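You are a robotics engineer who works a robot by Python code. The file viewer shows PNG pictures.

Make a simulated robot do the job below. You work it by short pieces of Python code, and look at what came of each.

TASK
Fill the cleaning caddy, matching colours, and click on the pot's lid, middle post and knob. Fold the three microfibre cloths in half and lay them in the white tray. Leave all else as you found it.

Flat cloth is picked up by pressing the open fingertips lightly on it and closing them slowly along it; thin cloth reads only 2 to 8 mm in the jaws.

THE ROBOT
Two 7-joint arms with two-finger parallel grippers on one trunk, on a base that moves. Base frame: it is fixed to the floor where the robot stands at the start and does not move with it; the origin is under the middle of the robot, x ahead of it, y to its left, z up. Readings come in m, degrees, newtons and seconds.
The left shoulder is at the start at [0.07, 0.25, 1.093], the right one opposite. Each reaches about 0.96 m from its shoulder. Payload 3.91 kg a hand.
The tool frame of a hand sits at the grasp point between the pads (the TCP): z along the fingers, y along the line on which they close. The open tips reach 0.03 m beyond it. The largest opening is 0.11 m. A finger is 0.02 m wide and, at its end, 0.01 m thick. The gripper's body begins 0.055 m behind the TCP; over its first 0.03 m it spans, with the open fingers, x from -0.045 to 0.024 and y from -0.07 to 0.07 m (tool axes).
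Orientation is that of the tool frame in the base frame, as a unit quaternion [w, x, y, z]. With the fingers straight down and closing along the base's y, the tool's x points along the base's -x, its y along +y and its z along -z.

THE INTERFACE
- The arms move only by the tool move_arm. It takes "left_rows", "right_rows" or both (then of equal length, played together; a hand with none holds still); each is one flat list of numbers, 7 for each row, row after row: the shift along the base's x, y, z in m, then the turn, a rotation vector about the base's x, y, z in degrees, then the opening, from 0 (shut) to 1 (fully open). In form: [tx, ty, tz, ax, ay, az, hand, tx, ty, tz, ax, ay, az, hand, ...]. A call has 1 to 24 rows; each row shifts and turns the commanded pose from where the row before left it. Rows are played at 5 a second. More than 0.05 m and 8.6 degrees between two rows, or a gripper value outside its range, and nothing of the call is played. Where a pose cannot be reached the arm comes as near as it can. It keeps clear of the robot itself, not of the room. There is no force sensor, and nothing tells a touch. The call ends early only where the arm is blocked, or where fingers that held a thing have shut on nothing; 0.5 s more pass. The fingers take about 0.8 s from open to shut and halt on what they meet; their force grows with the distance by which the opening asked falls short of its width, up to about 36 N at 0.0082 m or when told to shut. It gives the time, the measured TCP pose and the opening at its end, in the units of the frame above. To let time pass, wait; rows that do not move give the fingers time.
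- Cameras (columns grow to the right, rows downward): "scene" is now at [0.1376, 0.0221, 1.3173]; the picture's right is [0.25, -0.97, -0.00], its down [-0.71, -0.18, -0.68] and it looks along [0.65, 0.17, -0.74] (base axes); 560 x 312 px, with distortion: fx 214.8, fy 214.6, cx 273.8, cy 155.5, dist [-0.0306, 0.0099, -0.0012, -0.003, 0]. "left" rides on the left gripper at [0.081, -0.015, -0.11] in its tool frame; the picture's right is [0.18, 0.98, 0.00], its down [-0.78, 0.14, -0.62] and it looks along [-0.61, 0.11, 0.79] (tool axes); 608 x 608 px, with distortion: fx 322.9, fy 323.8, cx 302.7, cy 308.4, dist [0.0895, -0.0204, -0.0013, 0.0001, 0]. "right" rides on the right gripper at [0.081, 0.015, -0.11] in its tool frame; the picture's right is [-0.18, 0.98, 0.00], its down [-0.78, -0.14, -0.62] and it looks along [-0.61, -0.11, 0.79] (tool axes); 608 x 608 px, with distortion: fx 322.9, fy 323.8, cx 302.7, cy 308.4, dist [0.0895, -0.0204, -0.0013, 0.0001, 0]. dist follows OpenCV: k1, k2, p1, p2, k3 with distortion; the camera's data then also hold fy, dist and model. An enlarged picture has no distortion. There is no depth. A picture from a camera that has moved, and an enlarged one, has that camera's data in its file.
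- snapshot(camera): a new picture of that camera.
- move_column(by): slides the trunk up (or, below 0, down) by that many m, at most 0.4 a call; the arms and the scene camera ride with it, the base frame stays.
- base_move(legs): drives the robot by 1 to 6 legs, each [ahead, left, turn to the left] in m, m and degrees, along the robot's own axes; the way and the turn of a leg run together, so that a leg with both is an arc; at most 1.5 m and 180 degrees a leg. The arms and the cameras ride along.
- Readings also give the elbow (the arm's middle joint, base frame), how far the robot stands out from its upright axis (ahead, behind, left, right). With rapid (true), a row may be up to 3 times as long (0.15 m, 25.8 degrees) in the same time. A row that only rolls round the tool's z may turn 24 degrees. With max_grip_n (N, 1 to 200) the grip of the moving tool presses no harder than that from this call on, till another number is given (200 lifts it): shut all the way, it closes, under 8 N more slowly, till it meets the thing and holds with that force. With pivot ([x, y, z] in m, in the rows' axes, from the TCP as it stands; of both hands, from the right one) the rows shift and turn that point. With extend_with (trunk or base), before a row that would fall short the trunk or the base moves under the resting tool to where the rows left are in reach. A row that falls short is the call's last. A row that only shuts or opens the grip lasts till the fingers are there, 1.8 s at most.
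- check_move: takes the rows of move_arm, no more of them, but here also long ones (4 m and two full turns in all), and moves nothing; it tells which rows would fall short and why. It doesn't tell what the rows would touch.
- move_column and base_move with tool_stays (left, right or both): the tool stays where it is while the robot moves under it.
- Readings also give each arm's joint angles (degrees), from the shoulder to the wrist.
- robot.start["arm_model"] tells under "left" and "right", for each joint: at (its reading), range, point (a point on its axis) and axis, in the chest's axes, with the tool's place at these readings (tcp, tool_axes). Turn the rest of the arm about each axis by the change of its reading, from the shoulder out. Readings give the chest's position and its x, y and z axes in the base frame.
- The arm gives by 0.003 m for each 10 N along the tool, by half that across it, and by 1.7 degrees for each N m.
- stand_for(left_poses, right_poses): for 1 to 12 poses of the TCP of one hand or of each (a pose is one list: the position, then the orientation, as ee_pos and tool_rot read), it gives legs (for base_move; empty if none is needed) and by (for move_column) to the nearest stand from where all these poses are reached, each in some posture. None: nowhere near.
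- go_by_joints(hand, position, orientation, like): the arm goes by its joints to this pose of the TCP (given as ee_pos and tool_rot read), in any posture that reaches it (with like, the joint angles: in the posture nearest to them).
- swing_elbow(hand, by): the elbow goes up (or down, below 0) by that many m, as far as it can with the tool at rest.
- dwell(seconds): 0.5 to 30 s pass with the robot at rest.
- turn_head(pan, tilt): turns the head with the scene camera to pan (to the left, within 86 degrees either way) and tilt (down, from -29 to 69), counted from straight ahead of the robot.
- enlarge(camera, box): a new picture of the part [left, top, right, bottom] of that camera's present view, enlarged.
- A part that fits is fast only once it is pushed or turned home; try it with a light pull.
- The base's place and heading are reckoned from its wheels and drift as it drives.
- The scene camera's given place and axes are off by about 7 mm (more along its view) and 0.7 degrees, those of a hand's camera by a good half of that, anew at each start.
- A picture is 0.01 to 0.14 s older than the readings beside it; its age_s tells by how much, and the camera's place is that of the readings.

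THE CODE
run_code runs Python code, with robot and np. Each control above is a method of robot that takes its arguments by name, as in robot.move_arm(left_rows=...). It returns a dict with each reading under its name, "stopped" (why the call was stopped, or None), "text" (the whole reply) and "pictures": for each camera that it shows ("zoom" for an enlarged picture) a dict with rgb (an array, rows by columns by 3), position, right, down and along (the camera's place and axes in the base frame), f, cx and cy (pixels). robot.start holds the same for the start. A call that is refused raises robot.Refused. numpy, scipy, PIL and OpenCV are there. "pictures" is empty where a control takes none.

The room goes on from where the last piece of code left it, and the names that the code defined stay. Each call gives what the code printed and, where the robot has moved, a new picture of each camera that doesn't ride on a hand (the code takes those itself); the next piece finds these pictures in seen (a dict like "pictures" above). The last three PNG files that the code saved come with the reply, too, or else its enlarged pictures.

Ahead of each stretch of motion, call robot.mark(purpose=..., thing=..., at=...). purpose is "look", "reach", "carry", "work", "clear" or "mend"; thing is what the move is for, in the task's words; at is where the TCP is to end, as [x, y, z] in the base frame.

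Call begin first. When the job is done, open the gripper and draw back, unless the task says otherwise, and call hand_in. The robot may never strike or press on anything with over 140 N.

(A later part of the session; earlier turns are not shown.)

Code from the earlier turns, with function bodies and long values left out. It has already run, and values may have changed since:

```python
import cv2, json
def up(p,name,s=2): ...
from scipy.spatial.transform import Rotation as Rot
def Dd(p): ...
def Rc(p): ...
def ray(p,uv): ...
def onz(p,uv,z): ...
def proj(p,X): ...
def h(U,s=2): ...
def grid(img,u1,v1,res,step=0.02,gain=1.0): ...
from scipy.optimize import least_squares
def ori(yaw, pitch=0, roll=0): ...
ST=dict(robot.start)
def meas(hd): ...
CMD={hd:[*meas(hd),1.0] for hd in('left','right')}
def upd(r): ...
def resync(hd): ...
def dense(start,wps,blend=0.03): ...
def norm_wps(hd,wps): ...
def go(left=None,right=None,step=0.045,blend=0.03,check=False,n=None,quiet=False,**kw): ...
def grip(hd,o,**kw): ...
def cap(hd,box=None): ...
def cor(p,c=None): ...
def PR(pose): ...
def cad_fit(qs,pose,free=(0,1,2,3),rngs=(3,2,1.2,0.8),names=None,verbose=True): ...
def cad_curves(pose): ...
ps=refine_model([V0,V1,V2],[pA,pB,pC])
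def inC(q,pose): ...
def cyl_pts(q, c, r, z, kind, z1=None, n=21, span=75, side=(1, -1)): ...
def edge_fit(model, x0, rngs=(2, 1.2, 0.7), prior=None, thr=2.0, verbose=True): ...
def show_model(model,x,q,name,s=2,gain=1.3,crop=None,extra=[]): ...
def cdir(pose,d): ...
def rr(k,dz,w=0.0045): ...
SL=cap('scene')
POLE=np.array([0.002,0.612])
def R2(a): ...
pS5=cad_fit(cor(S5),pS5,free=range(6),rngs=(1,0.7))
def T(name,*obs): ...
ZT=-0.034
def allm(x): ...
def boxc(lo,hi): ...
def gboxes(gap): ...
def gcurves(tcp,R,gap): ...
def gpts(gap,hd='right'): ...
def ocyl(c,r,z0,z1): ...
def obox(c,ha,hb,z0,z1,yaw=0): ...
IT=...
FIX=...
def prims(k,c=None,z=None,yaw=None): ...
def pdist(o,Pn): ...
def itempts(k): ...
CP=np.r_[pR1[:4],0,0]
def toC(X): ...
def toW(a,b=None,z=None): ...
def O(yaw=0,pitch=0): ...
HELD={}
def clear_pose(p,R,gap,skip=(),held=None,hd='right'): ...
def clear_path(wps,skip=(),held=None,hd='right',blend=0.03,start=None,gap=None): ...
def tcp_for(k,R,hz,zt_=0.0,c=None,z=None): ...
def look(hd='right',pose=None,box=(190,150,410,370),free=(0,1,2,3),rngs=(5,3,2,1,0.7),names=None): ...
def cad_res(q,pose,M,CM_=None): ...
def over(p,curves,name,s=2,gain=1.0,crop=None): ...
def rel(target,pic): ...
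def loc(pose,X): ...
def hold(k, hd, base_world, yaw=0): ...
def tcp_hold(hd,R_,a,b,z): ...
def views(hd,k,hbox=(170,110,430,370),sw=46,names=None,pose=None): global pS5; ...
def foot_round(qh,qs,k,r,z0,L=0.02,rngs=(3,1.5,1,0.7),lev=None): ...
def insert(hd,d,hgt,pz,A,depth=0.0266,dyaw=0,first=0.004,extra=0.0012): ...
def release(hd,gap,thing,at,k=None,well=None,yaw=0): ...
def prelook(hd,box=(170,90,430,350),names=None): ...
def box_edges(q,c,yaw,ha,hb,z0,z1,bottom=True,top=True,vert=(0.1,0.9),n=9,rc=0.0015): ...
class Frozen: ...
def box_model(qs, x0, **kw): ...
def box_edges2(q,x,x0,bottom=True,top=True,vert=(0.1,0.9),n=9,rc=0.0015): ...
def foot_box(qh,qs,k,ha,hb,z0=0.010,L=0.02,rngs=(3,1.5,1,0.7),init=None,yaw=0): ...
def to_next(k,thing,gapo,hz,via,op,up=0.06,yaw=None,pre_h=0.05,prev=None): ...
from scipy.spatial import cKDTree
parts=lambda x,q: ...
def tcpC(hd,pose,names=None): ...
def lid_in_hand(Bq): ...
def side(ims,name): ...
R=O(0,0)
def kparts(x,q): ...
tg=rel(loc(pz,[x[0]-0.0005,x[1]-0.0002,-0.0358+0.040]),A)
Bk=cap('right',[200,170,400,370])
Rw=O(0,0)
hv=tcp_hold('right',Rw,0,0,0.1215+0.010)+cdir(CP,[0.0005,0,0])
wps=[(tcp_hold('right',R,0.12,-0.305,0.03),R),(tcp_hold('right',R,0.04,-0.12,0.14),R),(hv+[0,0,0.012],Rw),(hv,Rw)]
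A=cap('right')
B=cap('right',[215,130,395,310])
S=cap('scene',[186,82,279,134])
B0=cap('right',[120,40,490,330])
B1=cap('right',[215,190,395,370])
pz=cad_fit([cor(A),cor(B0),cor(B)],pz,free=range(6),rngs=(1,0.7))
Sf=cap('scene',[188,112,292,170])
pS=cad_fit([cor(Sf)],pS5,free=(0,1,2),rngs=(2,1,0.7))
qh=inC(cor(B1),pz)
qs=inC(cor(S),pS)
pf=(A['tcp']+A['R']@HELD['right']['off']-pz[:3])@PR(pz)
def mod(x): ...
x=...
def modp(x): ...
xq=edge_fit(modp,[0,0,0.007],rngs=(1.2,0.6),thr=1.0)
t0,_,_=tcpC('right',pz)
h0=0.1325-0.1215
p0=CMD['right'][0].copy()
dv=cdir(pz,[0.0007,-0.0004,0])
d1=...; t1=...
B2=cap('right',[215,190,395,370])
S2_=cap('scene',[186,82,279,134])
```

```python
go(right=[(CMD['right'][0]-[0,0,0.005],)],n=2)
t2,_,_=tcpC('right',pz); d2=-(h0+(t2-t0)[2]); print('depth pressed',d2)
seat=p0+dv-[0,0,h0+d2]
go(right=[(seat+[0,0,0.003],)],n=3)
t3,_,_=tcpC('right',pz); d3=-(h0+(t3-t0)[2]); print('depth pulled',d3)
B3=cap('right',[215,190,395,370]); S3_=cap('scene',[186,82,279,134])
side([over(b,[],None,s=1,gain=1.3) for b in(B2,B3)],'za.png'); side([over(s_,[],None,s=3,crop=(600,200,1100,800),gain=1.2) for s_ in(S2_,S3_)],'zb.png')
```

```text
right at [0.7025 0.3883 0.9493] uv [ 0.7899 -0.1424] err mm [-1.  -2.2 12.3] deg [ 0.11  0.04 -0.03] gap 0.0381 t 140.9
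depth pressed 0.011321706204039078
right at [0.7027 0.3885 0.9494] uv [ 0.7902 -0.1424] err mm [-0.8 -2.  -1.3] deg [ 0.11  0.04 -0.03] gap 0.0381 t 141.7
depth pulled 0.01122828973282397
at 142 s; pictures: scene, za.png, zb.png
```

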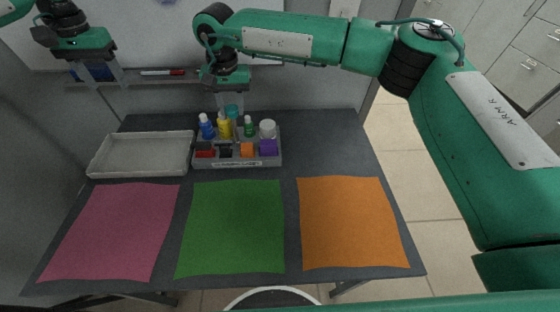

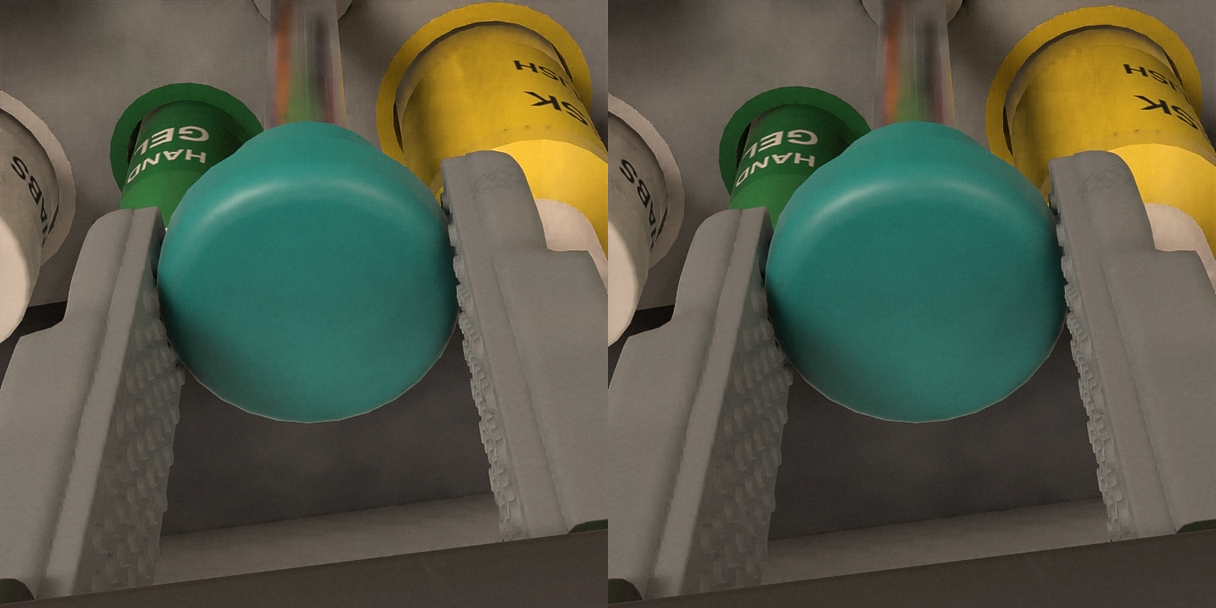

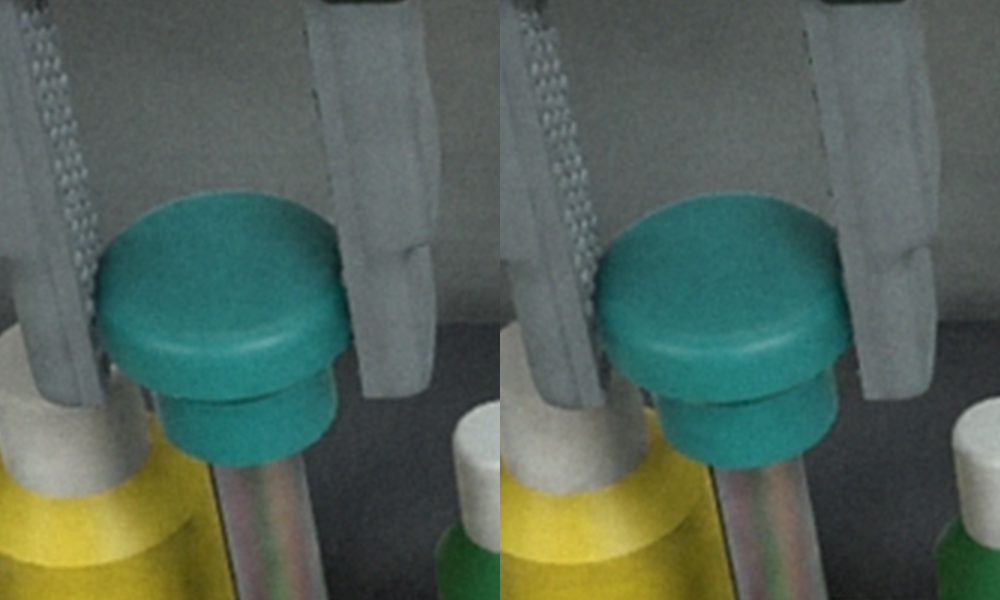

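```python
Sf=cap('scene',[188,112,292,170]); pS=cad_fit([cor(Sf)],pS5,free=(0,1,2),rngs=(2,1,0.7))
Z={k:cap('scene',b) for k,b in dict(pink=[20,172,210,290],green=[140,172,320,285],orange=[270,165,440,280],tray=[75,118,210,193]).items()}
def rectC(q,z,a0,a1,b0,b1,res=0.0005):
    As=np.arange(a1,a0,-res); Bs=np.arange(b1,b0,-res); Bm,Am=np.meshgrid(Bs,As); Pn=np.c_[Am.ravel(),Bm.ravel(),np.full(Am.size,z)]
    Xc=(Pn-q['position'])@Rc(q); x=Xc[:,0]/Xc[:,2]; y=Xc[:,1]/Xc[:,2]; k1,k2,p1,p2,k3=Dd(q); r2=x*x+y*y; s=1+k1*r2+k2*r2*r2
    mx=(x*s+2*p1*x*y+p2*(r2+2*x*x))*q['f']+q['cx']; my=(y*s+p1*(r2+2*y*y)+2*p2*x*y)*q.get('fy',q['f'])+q['cy']; bad=(Xc[:,2]<0.01)|(r2>3); mx[bad]=-9; my[bad]=-9
    return cv2.remap(q['rgb'],mx.reshape(Am.shape).astype(np.float32),my.reshape(Am.shape).astype(np.float32),cv2.INTER_LINEAR)
def cmask(img,k):
    hsv=cv2.cvtColor(cv2.GaussianBlur(img,(3,3),0),cv2.COLOR_RGB2HSV); H_,S_,V_=[hsv[...,i].astype(int) for i in range(3)]
    m={'pink':((H_>155)|(H_<3))&(S_>60),'green':(H_>40)&(H_<72)&(S_>75),'orange':(H_>5)&(H_<22)&(S_>125)}[k]&(V_>35)
    m=cv2.morphologyEx(m.astype(np.uint8),cv2.MORPH_OPEN,np.ones((3,3))); n,lab,st,_=cv2.connectedComponentsWithStats(m); return (lab==1+st[1:,4].argmax()).astype(np.uint8)
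def cloth_fit(q,k,z=ZT+0.002):
    m=cmask(q['rgb'],k); c=max(cv2.findContours(m,cv2.RETR_EXTERNAL,cv2.CHAIN_APPROX_NONE)[0],key=len)[:,0].astype(float); Pn=onz(q,c,z)[:,:2]
    cr={n:Pn[(Pn@np.array(d)).argmax()] for n,d in dict(NL=(-1,1),FL=(1,1),FR=(1,-1),NR=(-1,-1)).items()}
    out=dict(cr); out['P']=Pn
    for s,(n,f_) in dict(L=('NL','FL'),R=('NR','FR')).items():
        mid=(cr[n]+cr[f_])/2; d=cr[f_]-cr[n]; d/=np.linalg.norm(d); near=Pn[(np.abs((Pn-mid)@d)<0.012)&(np.linalg.norm(Pn-mid,axis=1)<0.04)].mean(0); out[s]=near-d*((near-mid)@d)
    print(k,{n:v.round(4).tolist() for n,v in out.items() if n!='P'},'sides',[round(float(np.linalg.norm(cr[a]-cr[b])),3) for a,b in[('NL','FL'),('FL','FR'),('FR','NR'),('NR','NL')]])
    return out
CL={k:cloth_fit(inC(cor(Z[k]),pS),k) for k in('pink','green','orange')}
Lt=cap('left'); over(Lt,[],'za.png',gain=1.1); over(Z['tray'],[],'zb.png',gain=1.2)
grid(rectC(inC(cor(cap('scene')),pS),ZT,-0.42,0.22,-0.5,0.5,0.0008),0.22,0.5,0.0008,step=0.05,gain=1.2).save('zc.png')
print('base',toC(np.r_[ST['robot x, y, heading'][:2],0]),'pole(old odom)',toC(np.r_[POLE,0]))
```

```text
caddy [ 0.7948 -0.1432  0.8019] yaw 39.06 tilt [-0.16  0.04] n 427 med 0.09
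pink {'NL': [-0.3727, 0.4247], 'FL': [-0.1209, 0.4149], 'FR': [-0.1307, 0.1654], 'NR': [-0.3815, 0.1766], 'L': [-0.2469, 0.4181], 'R': [-0.2564, 0.164]} sides [0.252, 0.25, 0.251, 0.248]
green {'NL': [-0.3782, 0.1237], 'FL': [-0.1255, 0.1241], 'FR': [-0.1236, -0.1223], 'NR': [-0.3741, -0.1237], 'L': [-0.2519, 0.1225], 'R': [-0.2488, -0.1305]} sides [0.253, 0.246, 0.25, 0.247]
orange {'NL': [-0.3717, -0.1652], 'FL': [-0.1204, -0.1779], 'FR': [-0.1298, -0.4215], 'NR': [-0.3796, -0.4126], 'L': [-0.2461, -0.1722], 'R': [-0.255, -0.4243]} sides [0.252, 0.244, 0.25, 0.247]
base [-0.6154 -0.0938 -0.7985] pole(old odom) [-0.4026  0.6145 -0.7985]
at 142 s; pictures: za.png, zb.png, zc.png
```

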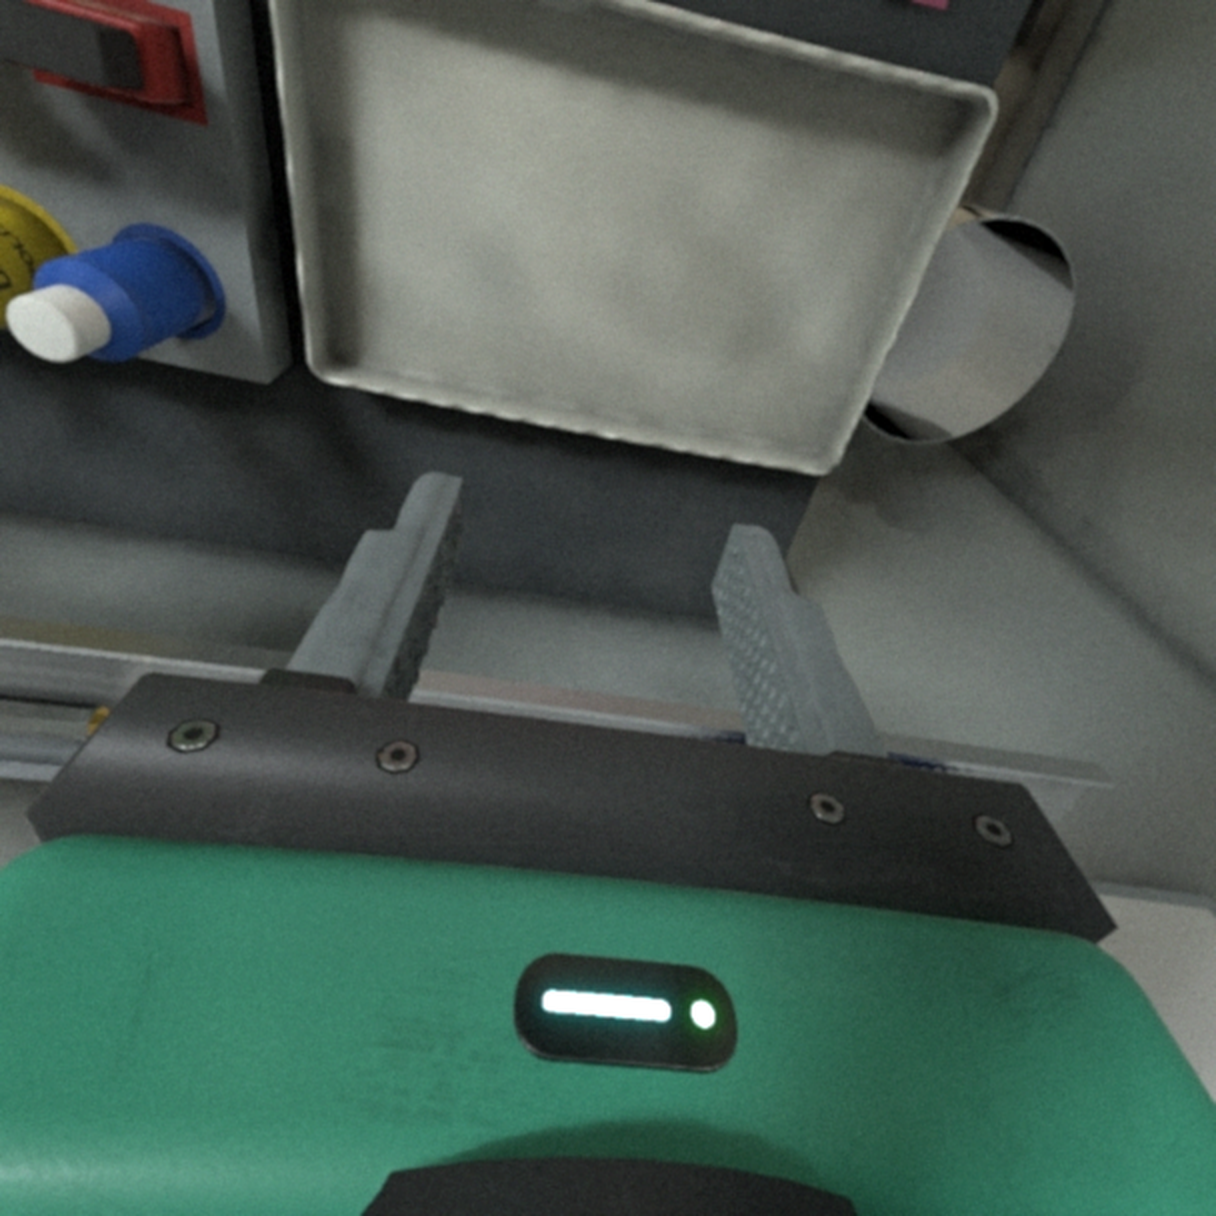

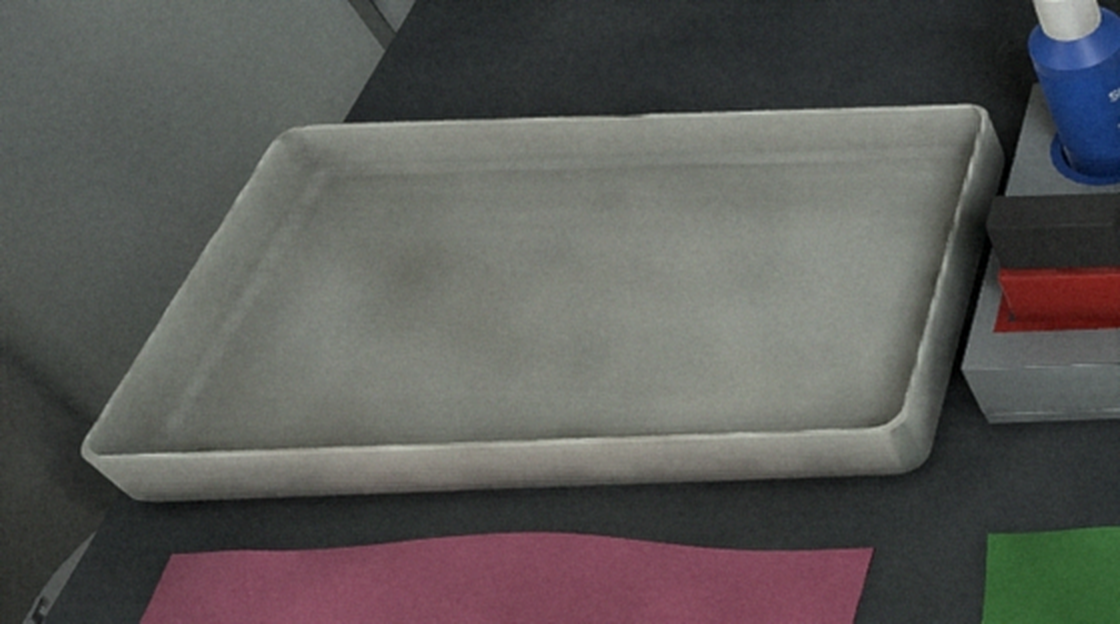

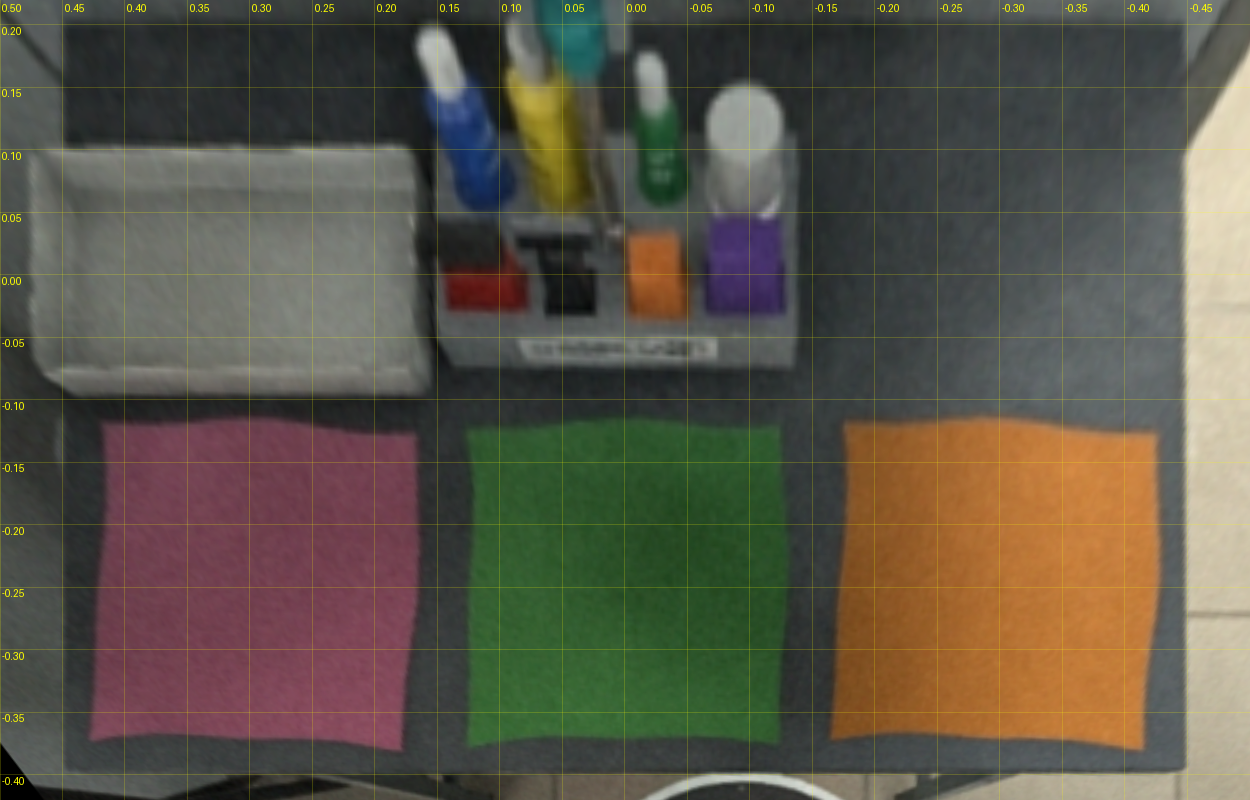

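```python
pL=cad_fit([cor(Lt)],CP+[0,0,0.006,0,0,0],rngs=(8,5,3,2,1),names=['out','blue','red']); qL=inC(cor(Lt),pL); qT=inC(cor(Z['tray']),pS)
T('tray FR',(qT,(982,107)),(qL,(318,377)));T('tray FL',(qT,(290,131)),(qL,(828,471)));T('tray NL',(qT,(85,453)),(qL,(992,95)))
for U in[(900,425),(500,441),(950,250),(180,290),(640,117)]: print(U,onz(qT,h(U),-0.009))
AM=robot.start['arm_model']
def FK(hd,qd):
    m=AM[hd]; Rm=np.eye(3); t=np.zeros(3); pts=[];ax=[]
    for i in range(7):
        a=np.array(m['axis'][i]); p=np.array(m['point'][i]); pts.append(Rm@p+t); ax.append(Rm@a)
        Ri=Rot.from_rotvec(a/np.linalg.norm(a)*np.radians(qd[i]-m['at'][i])).as_matrix(); t=t+Rm@(p-Ri@p); Rm=Rm@Ri
    return Rm@np.array(m['tcp'])+t,Rm@np.array(m['tool_axes']).T,np.array(pts),np.array(ax)
for hd in('left','right'):
    p,Rm,pts,_=FK(hd,ST[hd+'_joint angles']); Ca=np.array(ST['chest axes']).T; print(hd,Ca@p+ST['chest position'],ST[hd+'_ee_pos'],Ca@pts[3]+ST['chest position'],ST[hd+'_elbow'])
def IK(hd,q0,p,Rt):
    q=np.array(q0,float); lo,hi=np.array(AM[hd]['range']).T
    for it in range(60):
        pc,Rm,pts,ax=FK(hd,q); e=np.r_[p-pc,0.3*Rot.from_matrix(Rt@Rm.T).as_rotvec()]
        if np.linalg.norm(e)<2e-4: break
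        J=np.vstack([np.cross(ax,pc-pts).T,0.3*ax.T]); free=np.ones(7,bool)
        for _ in range(3):
            Jf=J*free; dq=np.degrees(Jf.T@np.linalg.solve(Jf@Jf.T+1e-4*np.eye(6),e)); bad=((q+dq<lo)&(q<=lo+1e-6))|((q+dq>hi)&(q>=hi-1e-6))
            if not bad.any(): break
            free&=~bad
        q=np.clip(q+dq*min(1,8/np.abs(dq).max()),lo,hi)
    return q,np.linalg.norm(e),pts
def RC(lean,yaw=0): return Rot.from_euler('y',-lean,degrees=True).as_matrix()@ori(-90+yaw)
POLEC=np.array([-0.405,0.625])
def simulate(base,hdg,hh):
    Rb=Rot.from_euler('z',hdg,degrees=True).as_matrix(); cb=np.r_[np.array(base)+R2(np.radians(hdg))@[0.006,0],0.2935+hh]; out={}
    for hd,s,bt in(('left','L',0.405),('right','R',0.197)):
        q=np.array(ST[hd+'_joint angles']); p,Rm,_,_=FK(hd,q); cur=(Rb@p+cb,Rb@Rm); keys=[]
        for k in('pink','green','orange'):
            g=CL[k][s]+[0,-0.023 if s=='L' else 0.023]
            for a,b,z,l in[(g[0],g[1],0.02,0),(g[0],g[1],ZT,0),(g[0]+0.02,g[1]+(0.03 if k=='orange' else 0),ZT+0.14,0),(-0.2,bt,0.12,10),(0.055,bt,0.11,40),(0.055,bt,0.07,40),(-0.05,bt,-0.015,40),(-0.13,bt,0.08,30)]:
                keys.append((np.array([a,b,z])-0.03*RC(l)[:,2],RC(l)))
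        Q=[];E=[];dp=[]
        for key in keys:
            rv=Rot.from_matrix(key[1]@cur[1].T).as_rotvec()
            for t in np.linspace(0,1,7)[1:]:
                q,e,pts=IK(hd,q,Rb.T@(cur[0]+(key[0]-cur[0])*t-cb),Rb.T@Rot.from_rotvec(rv*t).as_matrix()@cur[1]); Q.append(q);E.append(e); el=Rb@pts[3]+cb; dp.append([np.linalg.norm(el[:2]-POLEC),el[2]])
            cur=key
        Q=np.array(Q); dp=np.array(dp); print(' ',hd,'err',round(max(E),4),'min',Q.min(0).round(),'max',Q.max(0).round(),'pole',dp[:,0].min().round(3),'elbow z',dp[:,1].min().round(2),dp[:,1].max().round(2))
for b,hdg,hh in[((-0.615,-0.094),0,0),((-0.62,-0.17),12,0.1),((-0.625,-0.16),20,0.18),((-0.635,-0.15),22,0.15)]:
    sh=np.array(b)+R2(np.radians(hdg))@[0.07,0.25]; print(b,hdg,hh,'shoulder-pole',np.linalg.norm(sh-POLEC).round(3),'leg',np.linalg.norm(np.array(b)-[-0.355,-0.41]).round(3)); simulate(b,hdg,hh)
```

```text
caddy [ 0.7911 -0.1452  0.8083] yaw 38.8 tilt [0. 0.] n 101 med 0.16
tray FR [ 0.0693  0.1577 -0.0075] [0.0001, 0.0001]
tray FL [ 0.0655  0.4385 -0.0053] [0.0001, 0.0001]
tray NL [-0.0968  0.4357 -0.0025] [0.001, 0.001]
(900, 425) [-0.0928  0.1563 -0.009 ]
(500, 441) [-0.0935  0.2978 -0.009 ]
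(950, 250) [-0.0089  0.1555 -0.009 ]
(180, 290) [-0.0164  0.4463 -0.009 ]
(640, 117) [ 0.0714  0.2999 -0.009 ]
left [0.5267 0.6214 1.0441] [0.5297, 0.6248, 1.0407] [0.1676 0.5594 1.1671] [0.1681, 0.5579, 1.167]
right [0.6998 0.3854 0.9523] [0.7027, 0.3885, 0.9494] [0.8078 0.0302 1.1404] [0.8078, 0.0289, 1.141]
(-0.615, -0.094) 0 0 shoulder-pole 0.489 leg 0.409
  left err 0.0002 min [  69.    4. -110.   96.   50.  -98.  -63.] max [106.  98. -79. 141.  98. -37.  20.] pole 0.089 elbow z 0.21 0.35
  right err 0.0115 min [  67.  -23. -102.   54. -146.   80.  -87.] max [ 99.  76. -74. 141. -83. 106.  17.] pole 0.823 elbow z 0.15 0.35
(-0.62, -0.17) 12 0.1 shoulder-pole 0.571 leg 0.358
  left err 0.0001 min [  60.    4. -110.   78.   57.  -96.  -74.] max [104.  80. -84. 128.  97. -25.  17.] pole 0.171 elbow z 0.23 0.45
  right err 0.0038 min [  42.  -23. -112.   40. -152.   72.  -87.] max [ 95.  76. -69. 144. -84. 112.  19.] pole 0.81 elbow z 0.14 0.43
(-0.625, -0.16) 20 0.18 shoulder-pole 0.578 leg 0.368
  left err 0.0001 min [  52.   -4. -110.   63.   50.  -95.  -82.] max [103.  64. -78. 117.  97. -21.  16.] pole 0.181 elbow z 0.24 0.53
  right err 0.0002 min [  69.  -21. -147.   45. -143.   50.  -86.] max [106.  79. -95. 144. -85.  86.  44.] pole 0.759 elbow z 0.33 0.5
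(-0.635, -0.15) 22 0.15 shoulder-pole 0.578 leg 0.382
  left err 0.0001 min [  56.   -8. -108.   62.   54.  -95.  -81.] max [103.  60. -78. 116.  97. -25.  16.] pole 0.179 elbow z 0.23 0.5
  right err 0.0085 min [  73.  -16. -147.   53. -138.   52.  -86.] max [107.  89. -95. 144. -85.  86.  42.] pole 0.763 elbow z 0.32 0.48
at 142 s; pictures: none, as the robot has not moved
```

```python
def simulate(base,hdg,hh):
    Rb=Rot.from_euler('z',hdg,degrees=True).as_matrix(); cb=np.r_[np.array(base)+R2(np.radians(hdg))@[0.006,0],0.2935+hh]
    for hd,s,bt in(('right','R',0.195),):
        q=np.array(ST[hd+'_joint angles']); p,Rm,_,_=FK(hd,q); cur=(Rb@p+cb,Rb@Rm); keys=[]
        for k in('pink','green','orange'):
            g=CL[k][s]+[0,-0.023 if s=='L' else 0.023]; o=k=='orange'
            for a,b,z,l in[(g[0],g[1],0.0,0),(g[0],g[1],ZT,0),(g[0]+0.025*o,g[1]+0.05*o,ZT+0.125,0),(-0.2,bt,0.12,10),(0.05,bt,0.11,40),(0.05,bt,0.07,40),(-0.05,bt,-0.015,40),(-0.13,bt,0.06,30)]:
                keys.append((np.array([a,b,z])-0.03*RC(l)[:,2],RC(l)))
        Q=[];E=[];dk=[]
        for key in keys:
            rv=Rot.from_matrix(key[1]@cur[1].T).as_rotvec()
            for t in np.linspace(0,1,7)[1:]:
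                q,e,pts=IK(hd,q,Rb.T@(cur[0]+(key[0]-cur[0])*t-cb),Rb.T@Rot.from_rotvec(rv*t).as_matrix()@cur[1]); Q.append(q);E.append(e)
                fa=np.linspace(Rb@pts[3]+cb,Rb@pts[5]+cb,20); dk.append(np.linalg.norm(fa-[0,0,0.12],axis=1).min())
            cur=key
        Q=np.array(Q); print(' ',hd,'err',round(max(E),4),'min',Q.min(0).round(),'max',Q.max(0).round(),'forearm-knob',round(min(dk),3))
for b,hdg,hh in[((-0.63,-0.155),16,0.16),((-0.625,-0.15),18,0.2),((-0.635,-0.15),18,0.16),((-0.63,-0.14),20,0.18),((-0.63,-0.145),17,0.2)]:
    sh=np.array(b)+R2(np.radians(hdg))@[0.07,0.25]; print(b,hdg,hh,'shoulder-pole',np.linalg.norm(sh-POLEC).round(3),'leg',np.linalg.norm(np.array(b)-[-0.355,-0.41]).round(3)); simulate(b,hdg,hh)
```

```text
(-0.63, -0.155) 16 0.16 shoulder-pole 0.568 leg 0.375
  right err 0.0002 min [  71.  -23. -147.   43. -137.   51.  -87.] max [106.  70. -95. 140. -85.  86.  40.] forearm-knob 0.223
(-0.625, -0.15) 18 0.2 shoulder-pole 0.565 leg 0.375
  right err 0.0002 min [  67.  -22. -147.   44. -143.   47.  -86.] max [100.  70. -96. 139. -85.  85.  43.] forearm-knob 0.225
(-0.635, -0.15) 18 0.16 shoulder-pole 0.569 leg 0.382
  right err 0.0002 min [  71.  -21. -147.   47. -137.   51.  -87.] max [106.  75. -95. 141. -85.  86.  40.] forearm-knob 0.221
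(-0.63, -0.14) 20 0.18 shoulder-pole 0.562 leg 0.385
  right err 0.0002 min [  69.  -17. -147.   52. -141.   48.  -86.] max [102.  78. -96. 141. -85.  85.  43.] forearm-knob 0.221
(-0.63, -0.145) 17 0.2 shoulder-pole 0.56 leg 0.382
  right err 0.0002 min [  67.  -23. -147.   43. -142.   46.  -87.] max [101.  69. -96. 138. -85.  85.  42.] forearm-knob 0.226
at 142 s; pictures: none, as the robot has not moved
```

```python
p0=CMD['right'][0].copy()
robot.mark(purpose='clear',thing='knob',at=(p0+[0,0,0.16]).tolist())
go(right=[(p0-[0,0,0.002],None,0.056/0.11)],n=2,quiet=True); HELD.pop('right'); IT['knob']['c']=[0,0]; IT['knob']['z']=0.110
r=upd(robot.move_column(by=0.16,tool_stays='left')); print(r['text'])
resync('left');resync('right')
print('elbow L',toC(ST['left_elbow']),'base',toC(np.r_[ST['robot x, y, heading'][:2],0]),ST['robot x, y, heading'])
```

```text
time: 145.8
left_ee_pos: [0.5292, 0.6245, 1.0403]
left_tool_rot: [-0.002, -0.34, 0.941, 0.0]
left_finger_gap: 0.0649
left_joint angles: [95.2, 56.2, -100.2, 90.5, 92.6, -84.1, 34.2]
left_elbow: [0.162, 0.565, 1.2711]
right_ee_pos: [0.7028, 0.3889, 1.1094]
right_tool_rot: [-0.001, -0.335, 0.942, 0.0]
right_finger_gap: 0.0561
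right_joint angles: [97.2, 3.2, -92.9, 74.0, -82.5, 89.4, -109.1]
right_elbow: [0.8081, 0.0291, 1.3029]
trunk travel left (down, up): [-0.687, 0.253]
robot x, y, heading: [0.2846, -0.0715, 39.3]
stands out: [0.68, 0.29, 0.65, 0.32]
chest position: [0.2896, -0.0674, 1.2529]
chest axes: [[0.7731, 0.6343, -0.0043], [-0.6343, 0.7731, -0.0017], [0.0023, 0.0041, 1.0]]
head pan, tilt: [-3.0, 49.9]
elbow L [-0.3083  0.477   0.4726] base [-0.6154 -0.0938 -0.7985] [0.2846, -0.0715, 39.3]
at 146 s; pictures: scene
```

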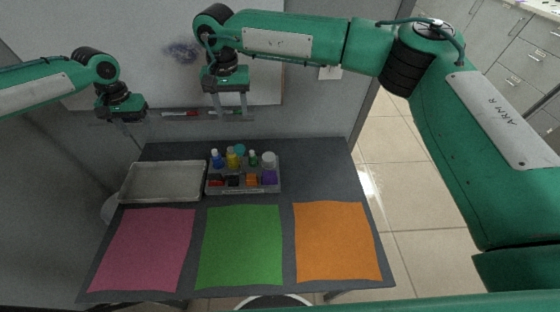

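```python
robot.mark(purpose='reach',thing='pink cloth',at=toW(-0.256,0.187,0.0).tolist())
r=upd(robot.base_move(legs=[[-0.017,-0.059,0],[0,0,19.9]])); print(r['stopped'],ST['time'],ST['robot x, y, heading'])
r=upd(robot.turn_head(pan=-9,tilt=58))
resync('left');resync('right')
print('elbow L',toC(ST['left_elbow']),'base',toC(np.r_[ST['robot x, y, heading'][:2],0]),toC(meas('left')[0]),toC(meas('right')[0]))
SA=cap('scene'); up(SA,'za.png',2)
```

```text
None 148.2 [0.3113, -0.1329, 59.0]
elbow L [-0.5389  0.487   0.4726] base [-0.6334 -0.1584 -0.7985] [-0.1724  0.4222  0.2426] [-0.0862  0.1419  0.3117]
at 149 s; pictures: scene, za.png
```

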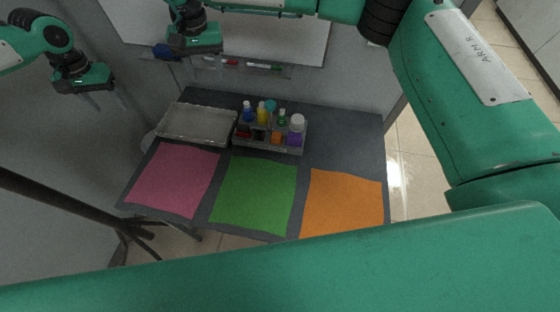

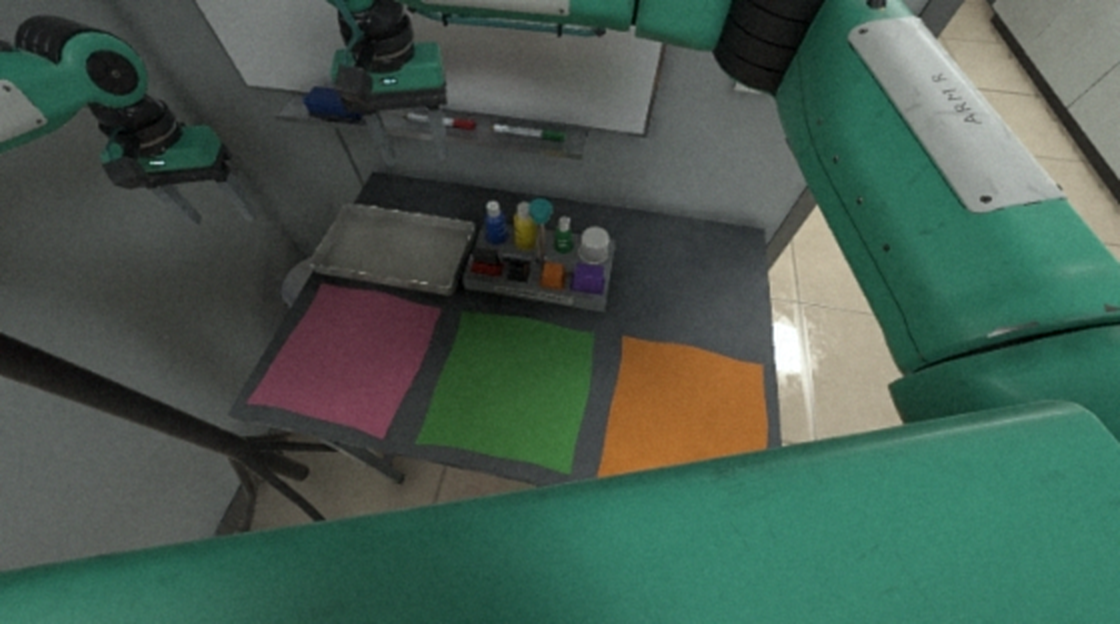

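```python
Sf=cap('scene',[222,104,320,160]); pS6=cad_fit([cor(Sf)],pS,free=(0,1,2,3),rngs=(12,8,5,3,2,1,0.7)); pS6=cad_fit([cor(Sf)],pS6,free=range(6),rngs=(1,0.7))
over(cor(Sf),cad_curves(pS6),'za.png',gain=1.4)
RA=cap('right'); LA=cap('left')
g0=np.r_[pS6[:3]+(CP[:3]-pS[:3]),pS6[3],0,0]
pR6=cad_fit([cor(RA)],g0,rngs=(8,5,3,2,1,0.7)); side([over(cor(RA),cad_curves(pR6),None,s=1),over(LA,[],None,s=1)],'zb.png')
qA=inC(cor(SA),pS6); qO=inC(cor(SL),ps[2])
def az(q,U,s): d=ray(q,h(U,s)); return q['position'][:2],d[:2]/np.linalg.norm(d[:2])
for U in[(10,362),(120,402),(220,441)]:
    (o1,d1),(o2,d2)=az(qA,U,2),az(qO,(622,300),3); t=np.linalg.solve(np.c_[d1,-d2],o2-o1); print('pole',o1+t[0]*d1)
print('shoulder L',(np.array(ST['chest axes']).T@[0.0656,0.2493,0]+ST['chest position']-pS6[:3])@PR(pS6))
```

```text
caddy [ 0.7943 -0.1428  0.8009] yaw 39.12 tilt [-0.16  0.04] n 459 med 0.11
caddy [ 0.7942 -0.1429  0.801 ] yaw 39.11 tilt [-0.18  0.03] n 459 med 0.11
caddy [ 0.7908 -0.142   0.7971] yaw 39.08 tilt [0. 0.] n 393 med 0.16
pole [-0.4198  0.608 ]
pole [-0.4161  0.614 ]
pole [-0.4148  0.6163]
shoulder L [-0.6555  0.1052  0.4498]
at 149 s; pictures: za.png, zb.png
```

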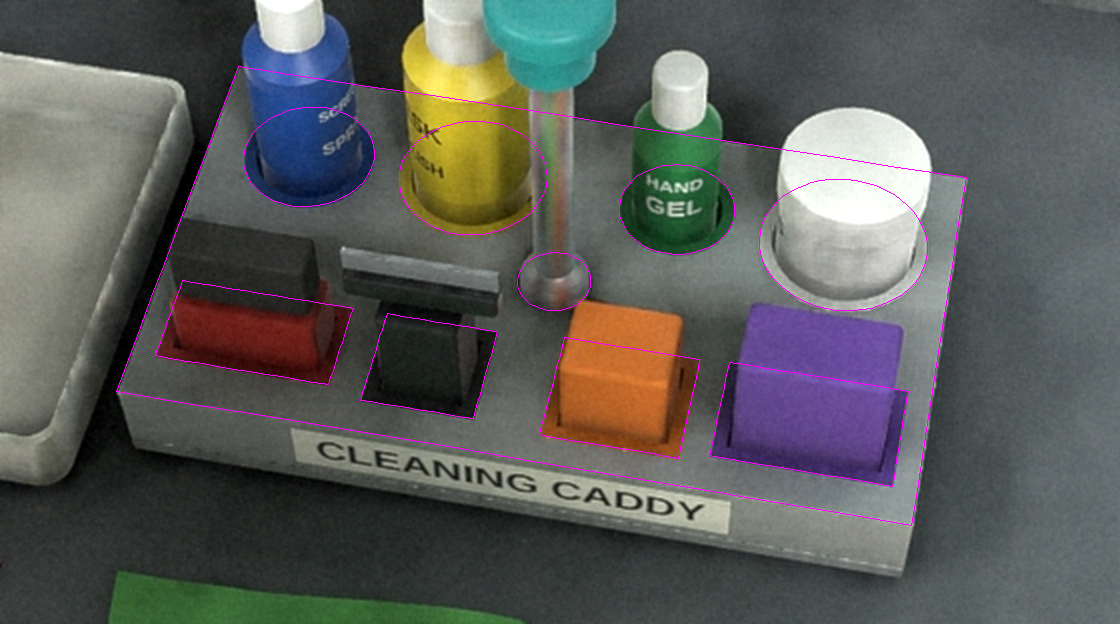

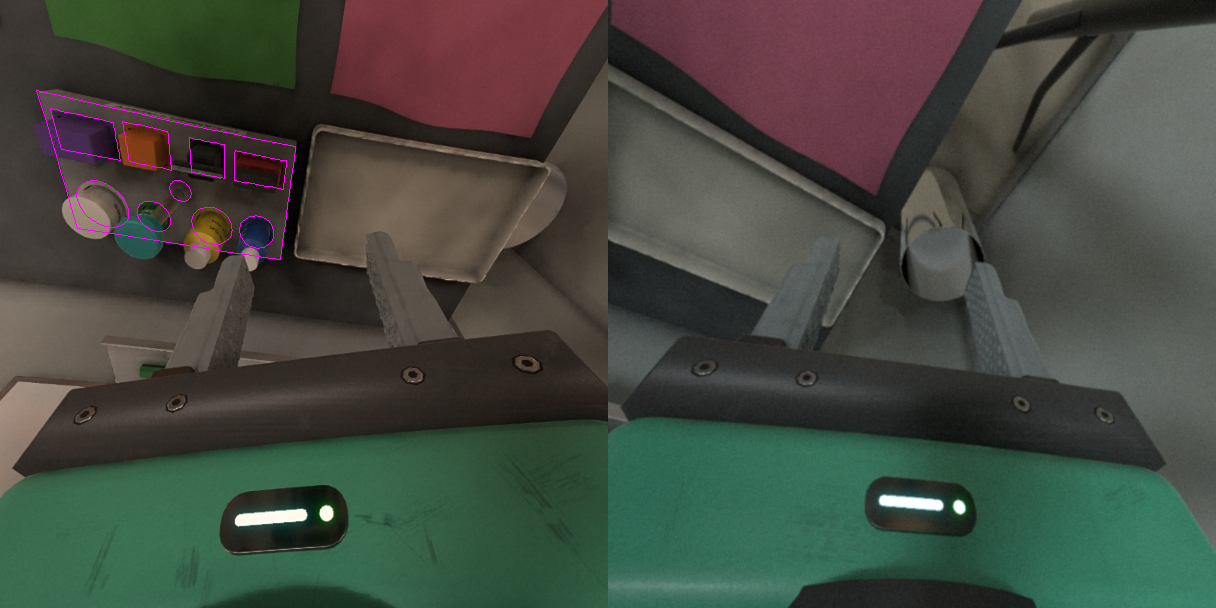

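```python
CP=np.r_[pR6[:4],0,0]; CP[3]=np.radians(39.1)
CPH={'right':CP.copy(),'left':CP+np.r_[cdir(CP,[0.001,-0.002,0.0085]),0,0,0]}
def HW(hd,X): c=CPH[hd]; return np.array(X,float)@PR(c).T+c[:3]
def HC(hd,X): c=CPH[hd]; return (np.array(X,float)-c[:3])@PR(c)
def RW(lean=0,yaw=0): return PR(CP)@RC(lean,yaw)
def tipw(hd,tip,lean=0,yaw=0,op=None):
    R_=RW(lean,yaw); return (HW(hd,tip)-0.03*R_[:,2],R_,op)
def tipc(hd): p,R_=meas(hd); return HC(hd,p+0.03*R_[:,2])
def pinch_pts(k,inset=0.023,fw=0.002):
    L,R_=CL[k]['L'],CL[k]['R']; d=(L-R_)/np.linalg.norm(L-R_); n=np.array([d[1],-d[0]])
    return L-d*inset+n*fw,R_+d*inset+n*fw,np.degrees(np.arctan2(n[1],n[0]))
FIX['tray']=[obox([-0.095,0.2985],0.003,0.146,ZT,-0.006),obox([0.069,0.2985],0.003,0.146,ZT,-0.006),obox([-0.013,0.155],0.085,0.003,ZT,-0.006),obox([-0.013,0.442],0.085,0.003,ZT,-0.006)]
FIX['pole']=[ocyl([-0.417,0.612],0.026,-0.7,1)]
FIX['ledge']=[obox([0.166,0.25],0.04,0.3,0.139,0.168),obox([0.17,0.4],0.028,0.08,0.139,0.19)]
def both_clear(wl,wr,blend=0.03,skip=('table',)):
    D={hd:dense(CMD[hd],norm_wps(hd,w),blend) for hd,w in(('left',wl),('right',wr))}; best={}
    for t in np.linspace(0,1,25):
        Pc={}
        for hd in D:
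            i=int(round(t*(len(D[hd][0])-1))); p,R_,o=D[hd][0][i],D[hd][1][i],D[hd][2][i]; p=p-CPH[hd][:3]+CP[:3]; Pc[hd]=gpts(o*0.11,hd)@R_.T+p
            for k,v in clear_pose(p,R_,o*0.11,skip,None,hd).items(): best[hd[0]+'-'+k]=min(best.get(hd[0]+'-'+k,9),v)
        best['hands']=min(best.get('hands',9),cKDTree(Pc['left']).query(Pc['right'])[0].min())
    print('clear mm:',{k:int(round(v*1000)) for k,v in sorted(best.items(),key=lambda t:t[1])[:7]})
def arms():
    e=toC(ST['left_elbow']); print('L',ST['left_joint angles'],'elbow',e.round(3),'pole',np.linalg.norm(e[:2]-[-0.417,0.612]).round(3)); print('R',ST['right_joint angles'],'elbow',toC(ST['right_elbow']).round(3))
OP=0.045/0.11
gl,gr,yw=pinch_pts('pink'); print(gl,gr,yw)
wl=[tipw('left',[*gl,ZT+0.06],0,yw,OP),tipw('left',[*gl,ZT+0.03],0,yw,OP)]; wr=[tipw('right',[*gr,ZT+0.06],0,yw,OP),tipw('right',[*gr,ZT+0.03],0,yw,OP)]
both_clear(wl,wr); r=go(left=wl,right=wr,check=True)
```

```text
[-0.2457  0.3951] [-0.2535  0.187 ] -2.147001091309779
clear mm: {'hands': 53, 'l-tray': 111, 'r-tray': 118, 'r-caddy': 141, 'l-pole': 143, 'r-red': 146, 'r-knob': 168}
17 rows: every row is in reach
at 149 s; pictures: scene
```

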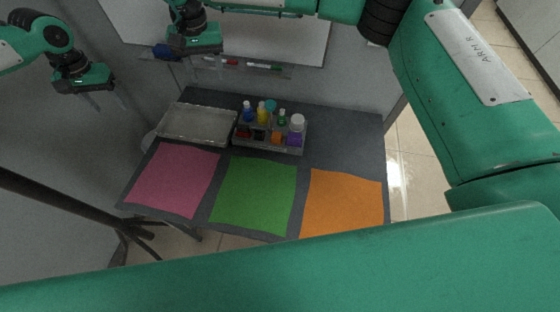

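```python
robot.mark(purpose='reach',thing='pink cloth',at=HW('right',[*gr,ZT+0.03]).tolist())
go(left=wl,right=wr); arms()
LA=cap('left'); RA=cap('right')
def hq(p): return inC(cor(p),CPH[p['hd']])
def outline(k,z=ZT+0.002): return np.c_[CL[k]['P'][::4],np.full(len(CL[k]['P'][::4]),z)]
over(hq(LA),[outline('pink'),[[*gl,ZT]],[[*gr,ZT]]],'za.png',gain=1.2); over(hq(RA),[outline('pink'),outline('green'),[[*gr,ZT]]],'zb.png',gain=1.1)
```

```text
left at [0.2657 0.5394 0.8315] uv [0.5466 0.2506] err mm [ 0.6 -0.4 -0.1] deg [0.   0.   0.07] gap 0.0439 t 153.3
right at [0.3875 0.3742 0.8231] uv [0.5368 0.0455] err mm [-0.7 -0.1  0. ] deg [-0.1   0.05  0.07] gap 0.0469 t 153.3
L [78.2, 58.2, -108.8, 96.1, 79.5, -62.2, -70.6] elbow [-0.558  0.489  0.403] pole 0.187
R [74.7, -10.6, -109.4, 74.1, -100.8, 70.2, 21.4] elbow [-0.159 -0.15   0.346]
at 153 s; pictures: scene, za.png, zb.png
```

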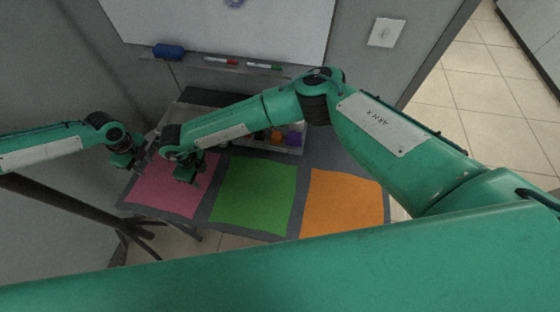

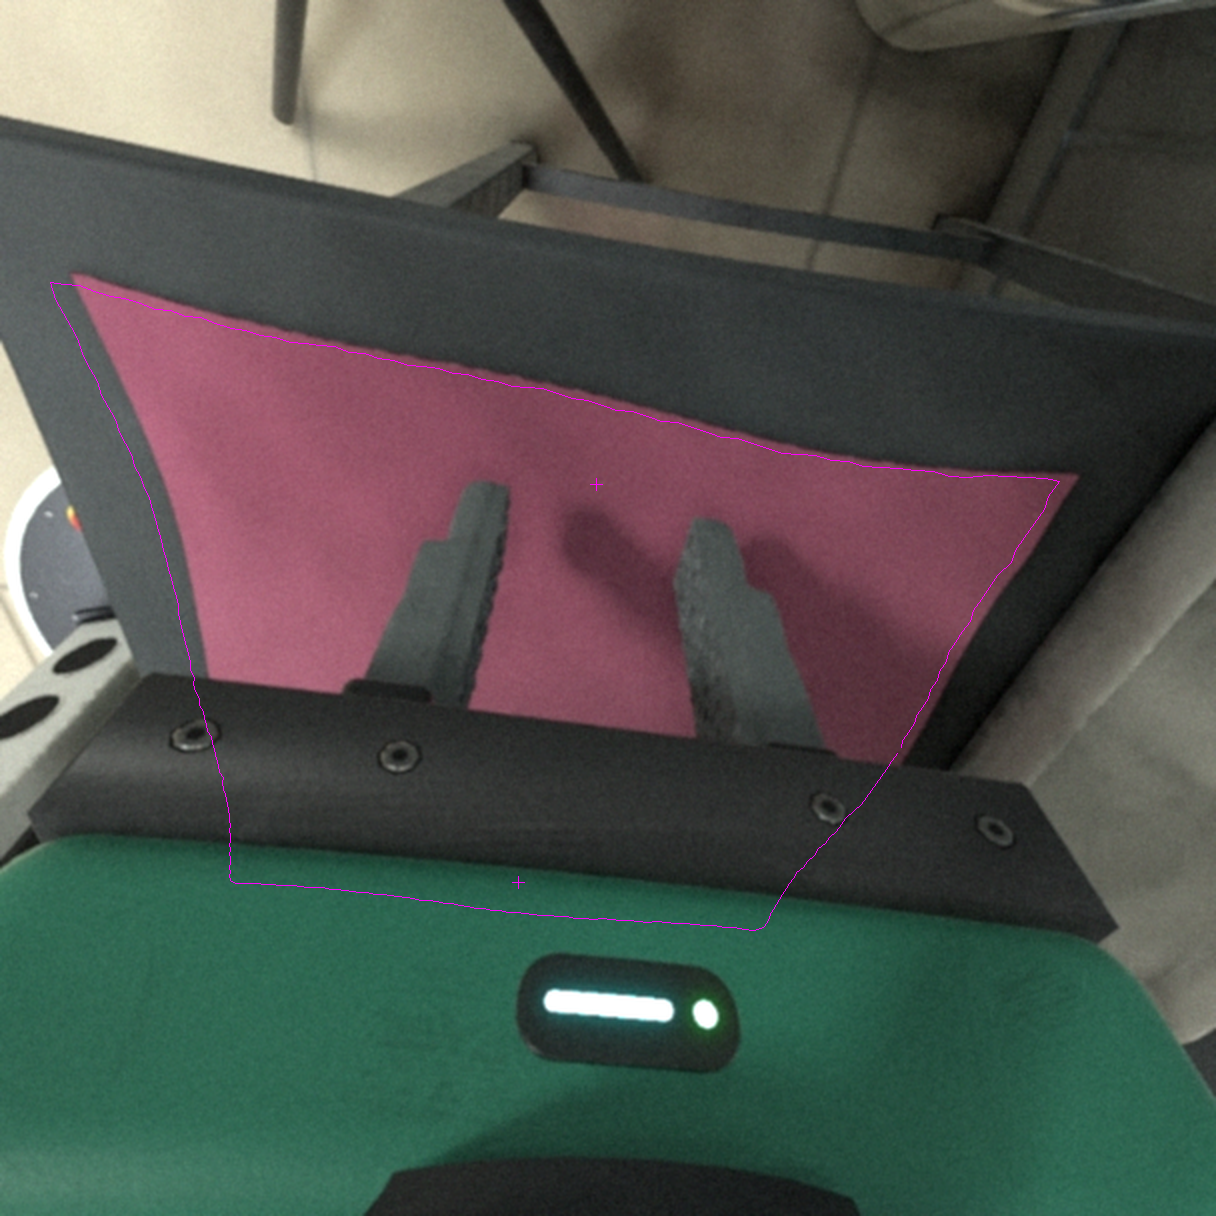

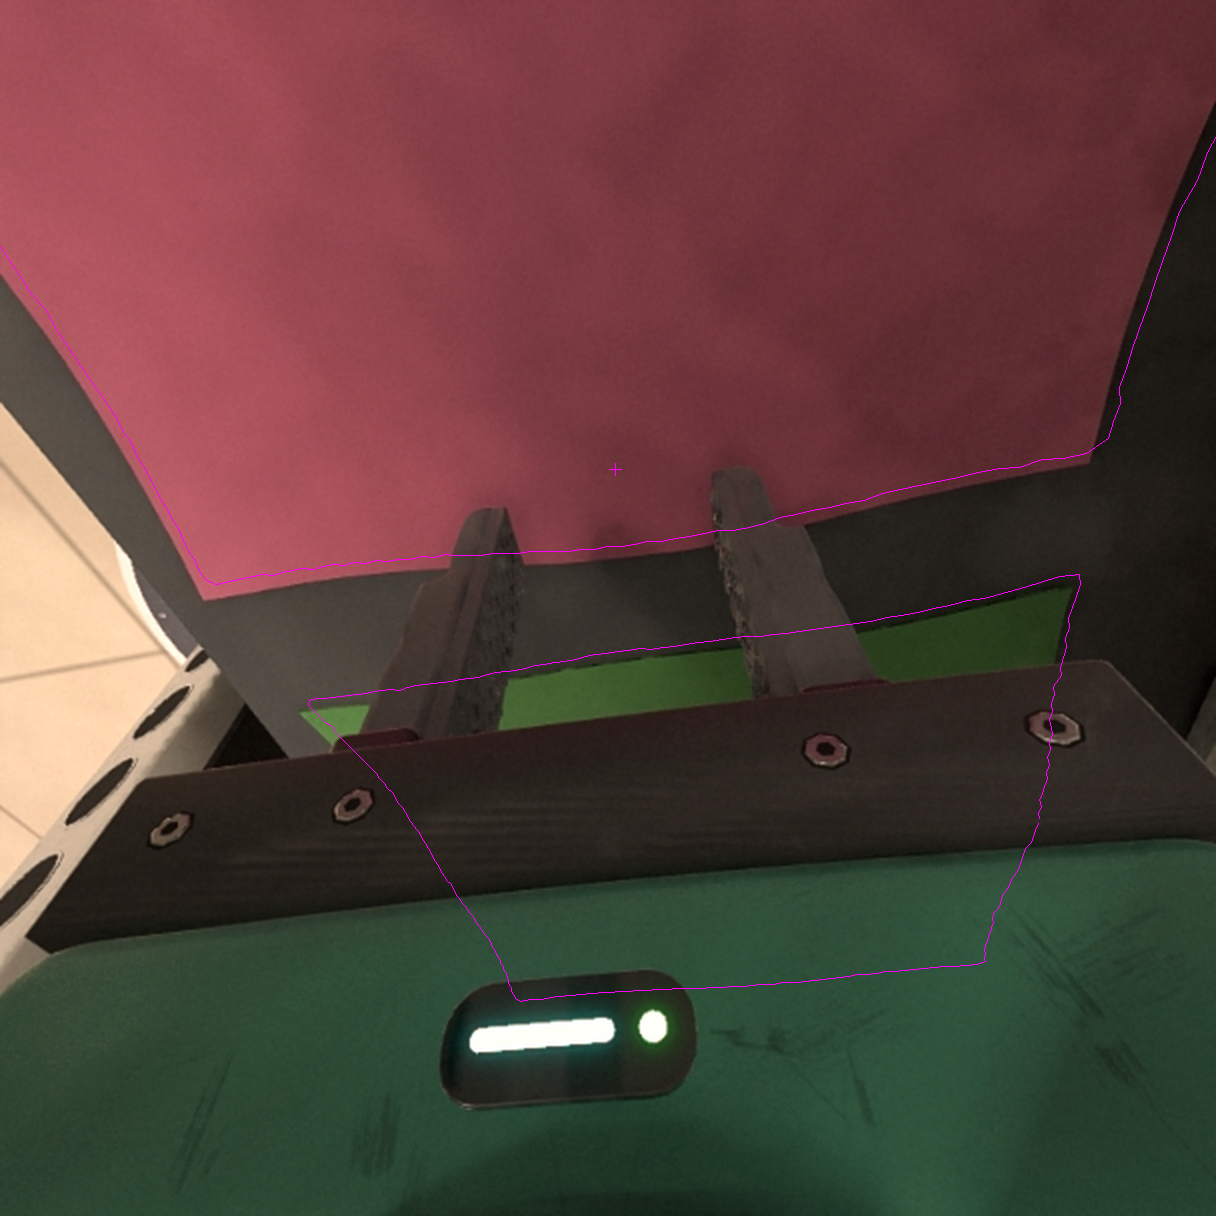

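```python
def local_off(p,k,cs):
    q=hq(p); s=least_squares(lambda d:np.concatenate([proj(q,np.r_[CL[k][n],ZT+0.002]+d)-h(U) for n,U in cs.items()]),np.zeros(3),x_scale=0.001)
    print(p['hd'],'cloth offset mm',(s.x*1000).round(1),'res',s.fun.round(1),'tip',HC(p['hd'],p['tcp']+0.03*p['R'][:,2])); return s.x
dL=local_off(LA,'pink',{'NL':(71,273),'FL':(1080,475)}); dR=local_off(RA,'pink',{'NR':(204,601),'FR':(1089,462)})
local_off(RA,'green',{'NL':(300,713),'FL':(1073,586)})
Z['pink2']=cap('scene',[110,130,230,230]); over(Z['pink2'],[],'za.png')
```

```text
left cloth offset mm [ 4.3  2.  -0.7] res [-0.3  1.4  0.3 -1.7] tip [-0.2455  0.3943 -0.0041]
right cloth offset mm [-2.4 -3.1  2. ] res [-0.3 -2.2  0.3  1.9] tip [-0.2542  0.1873 -0.004 ]
right cloth offset mm [-3.  -2.4  1.6] res [-0.1 -0.7  0.1  0.6] tip [-0.2542  0.1873 -0.004 ]
at 153 s; pictures: za.png
```

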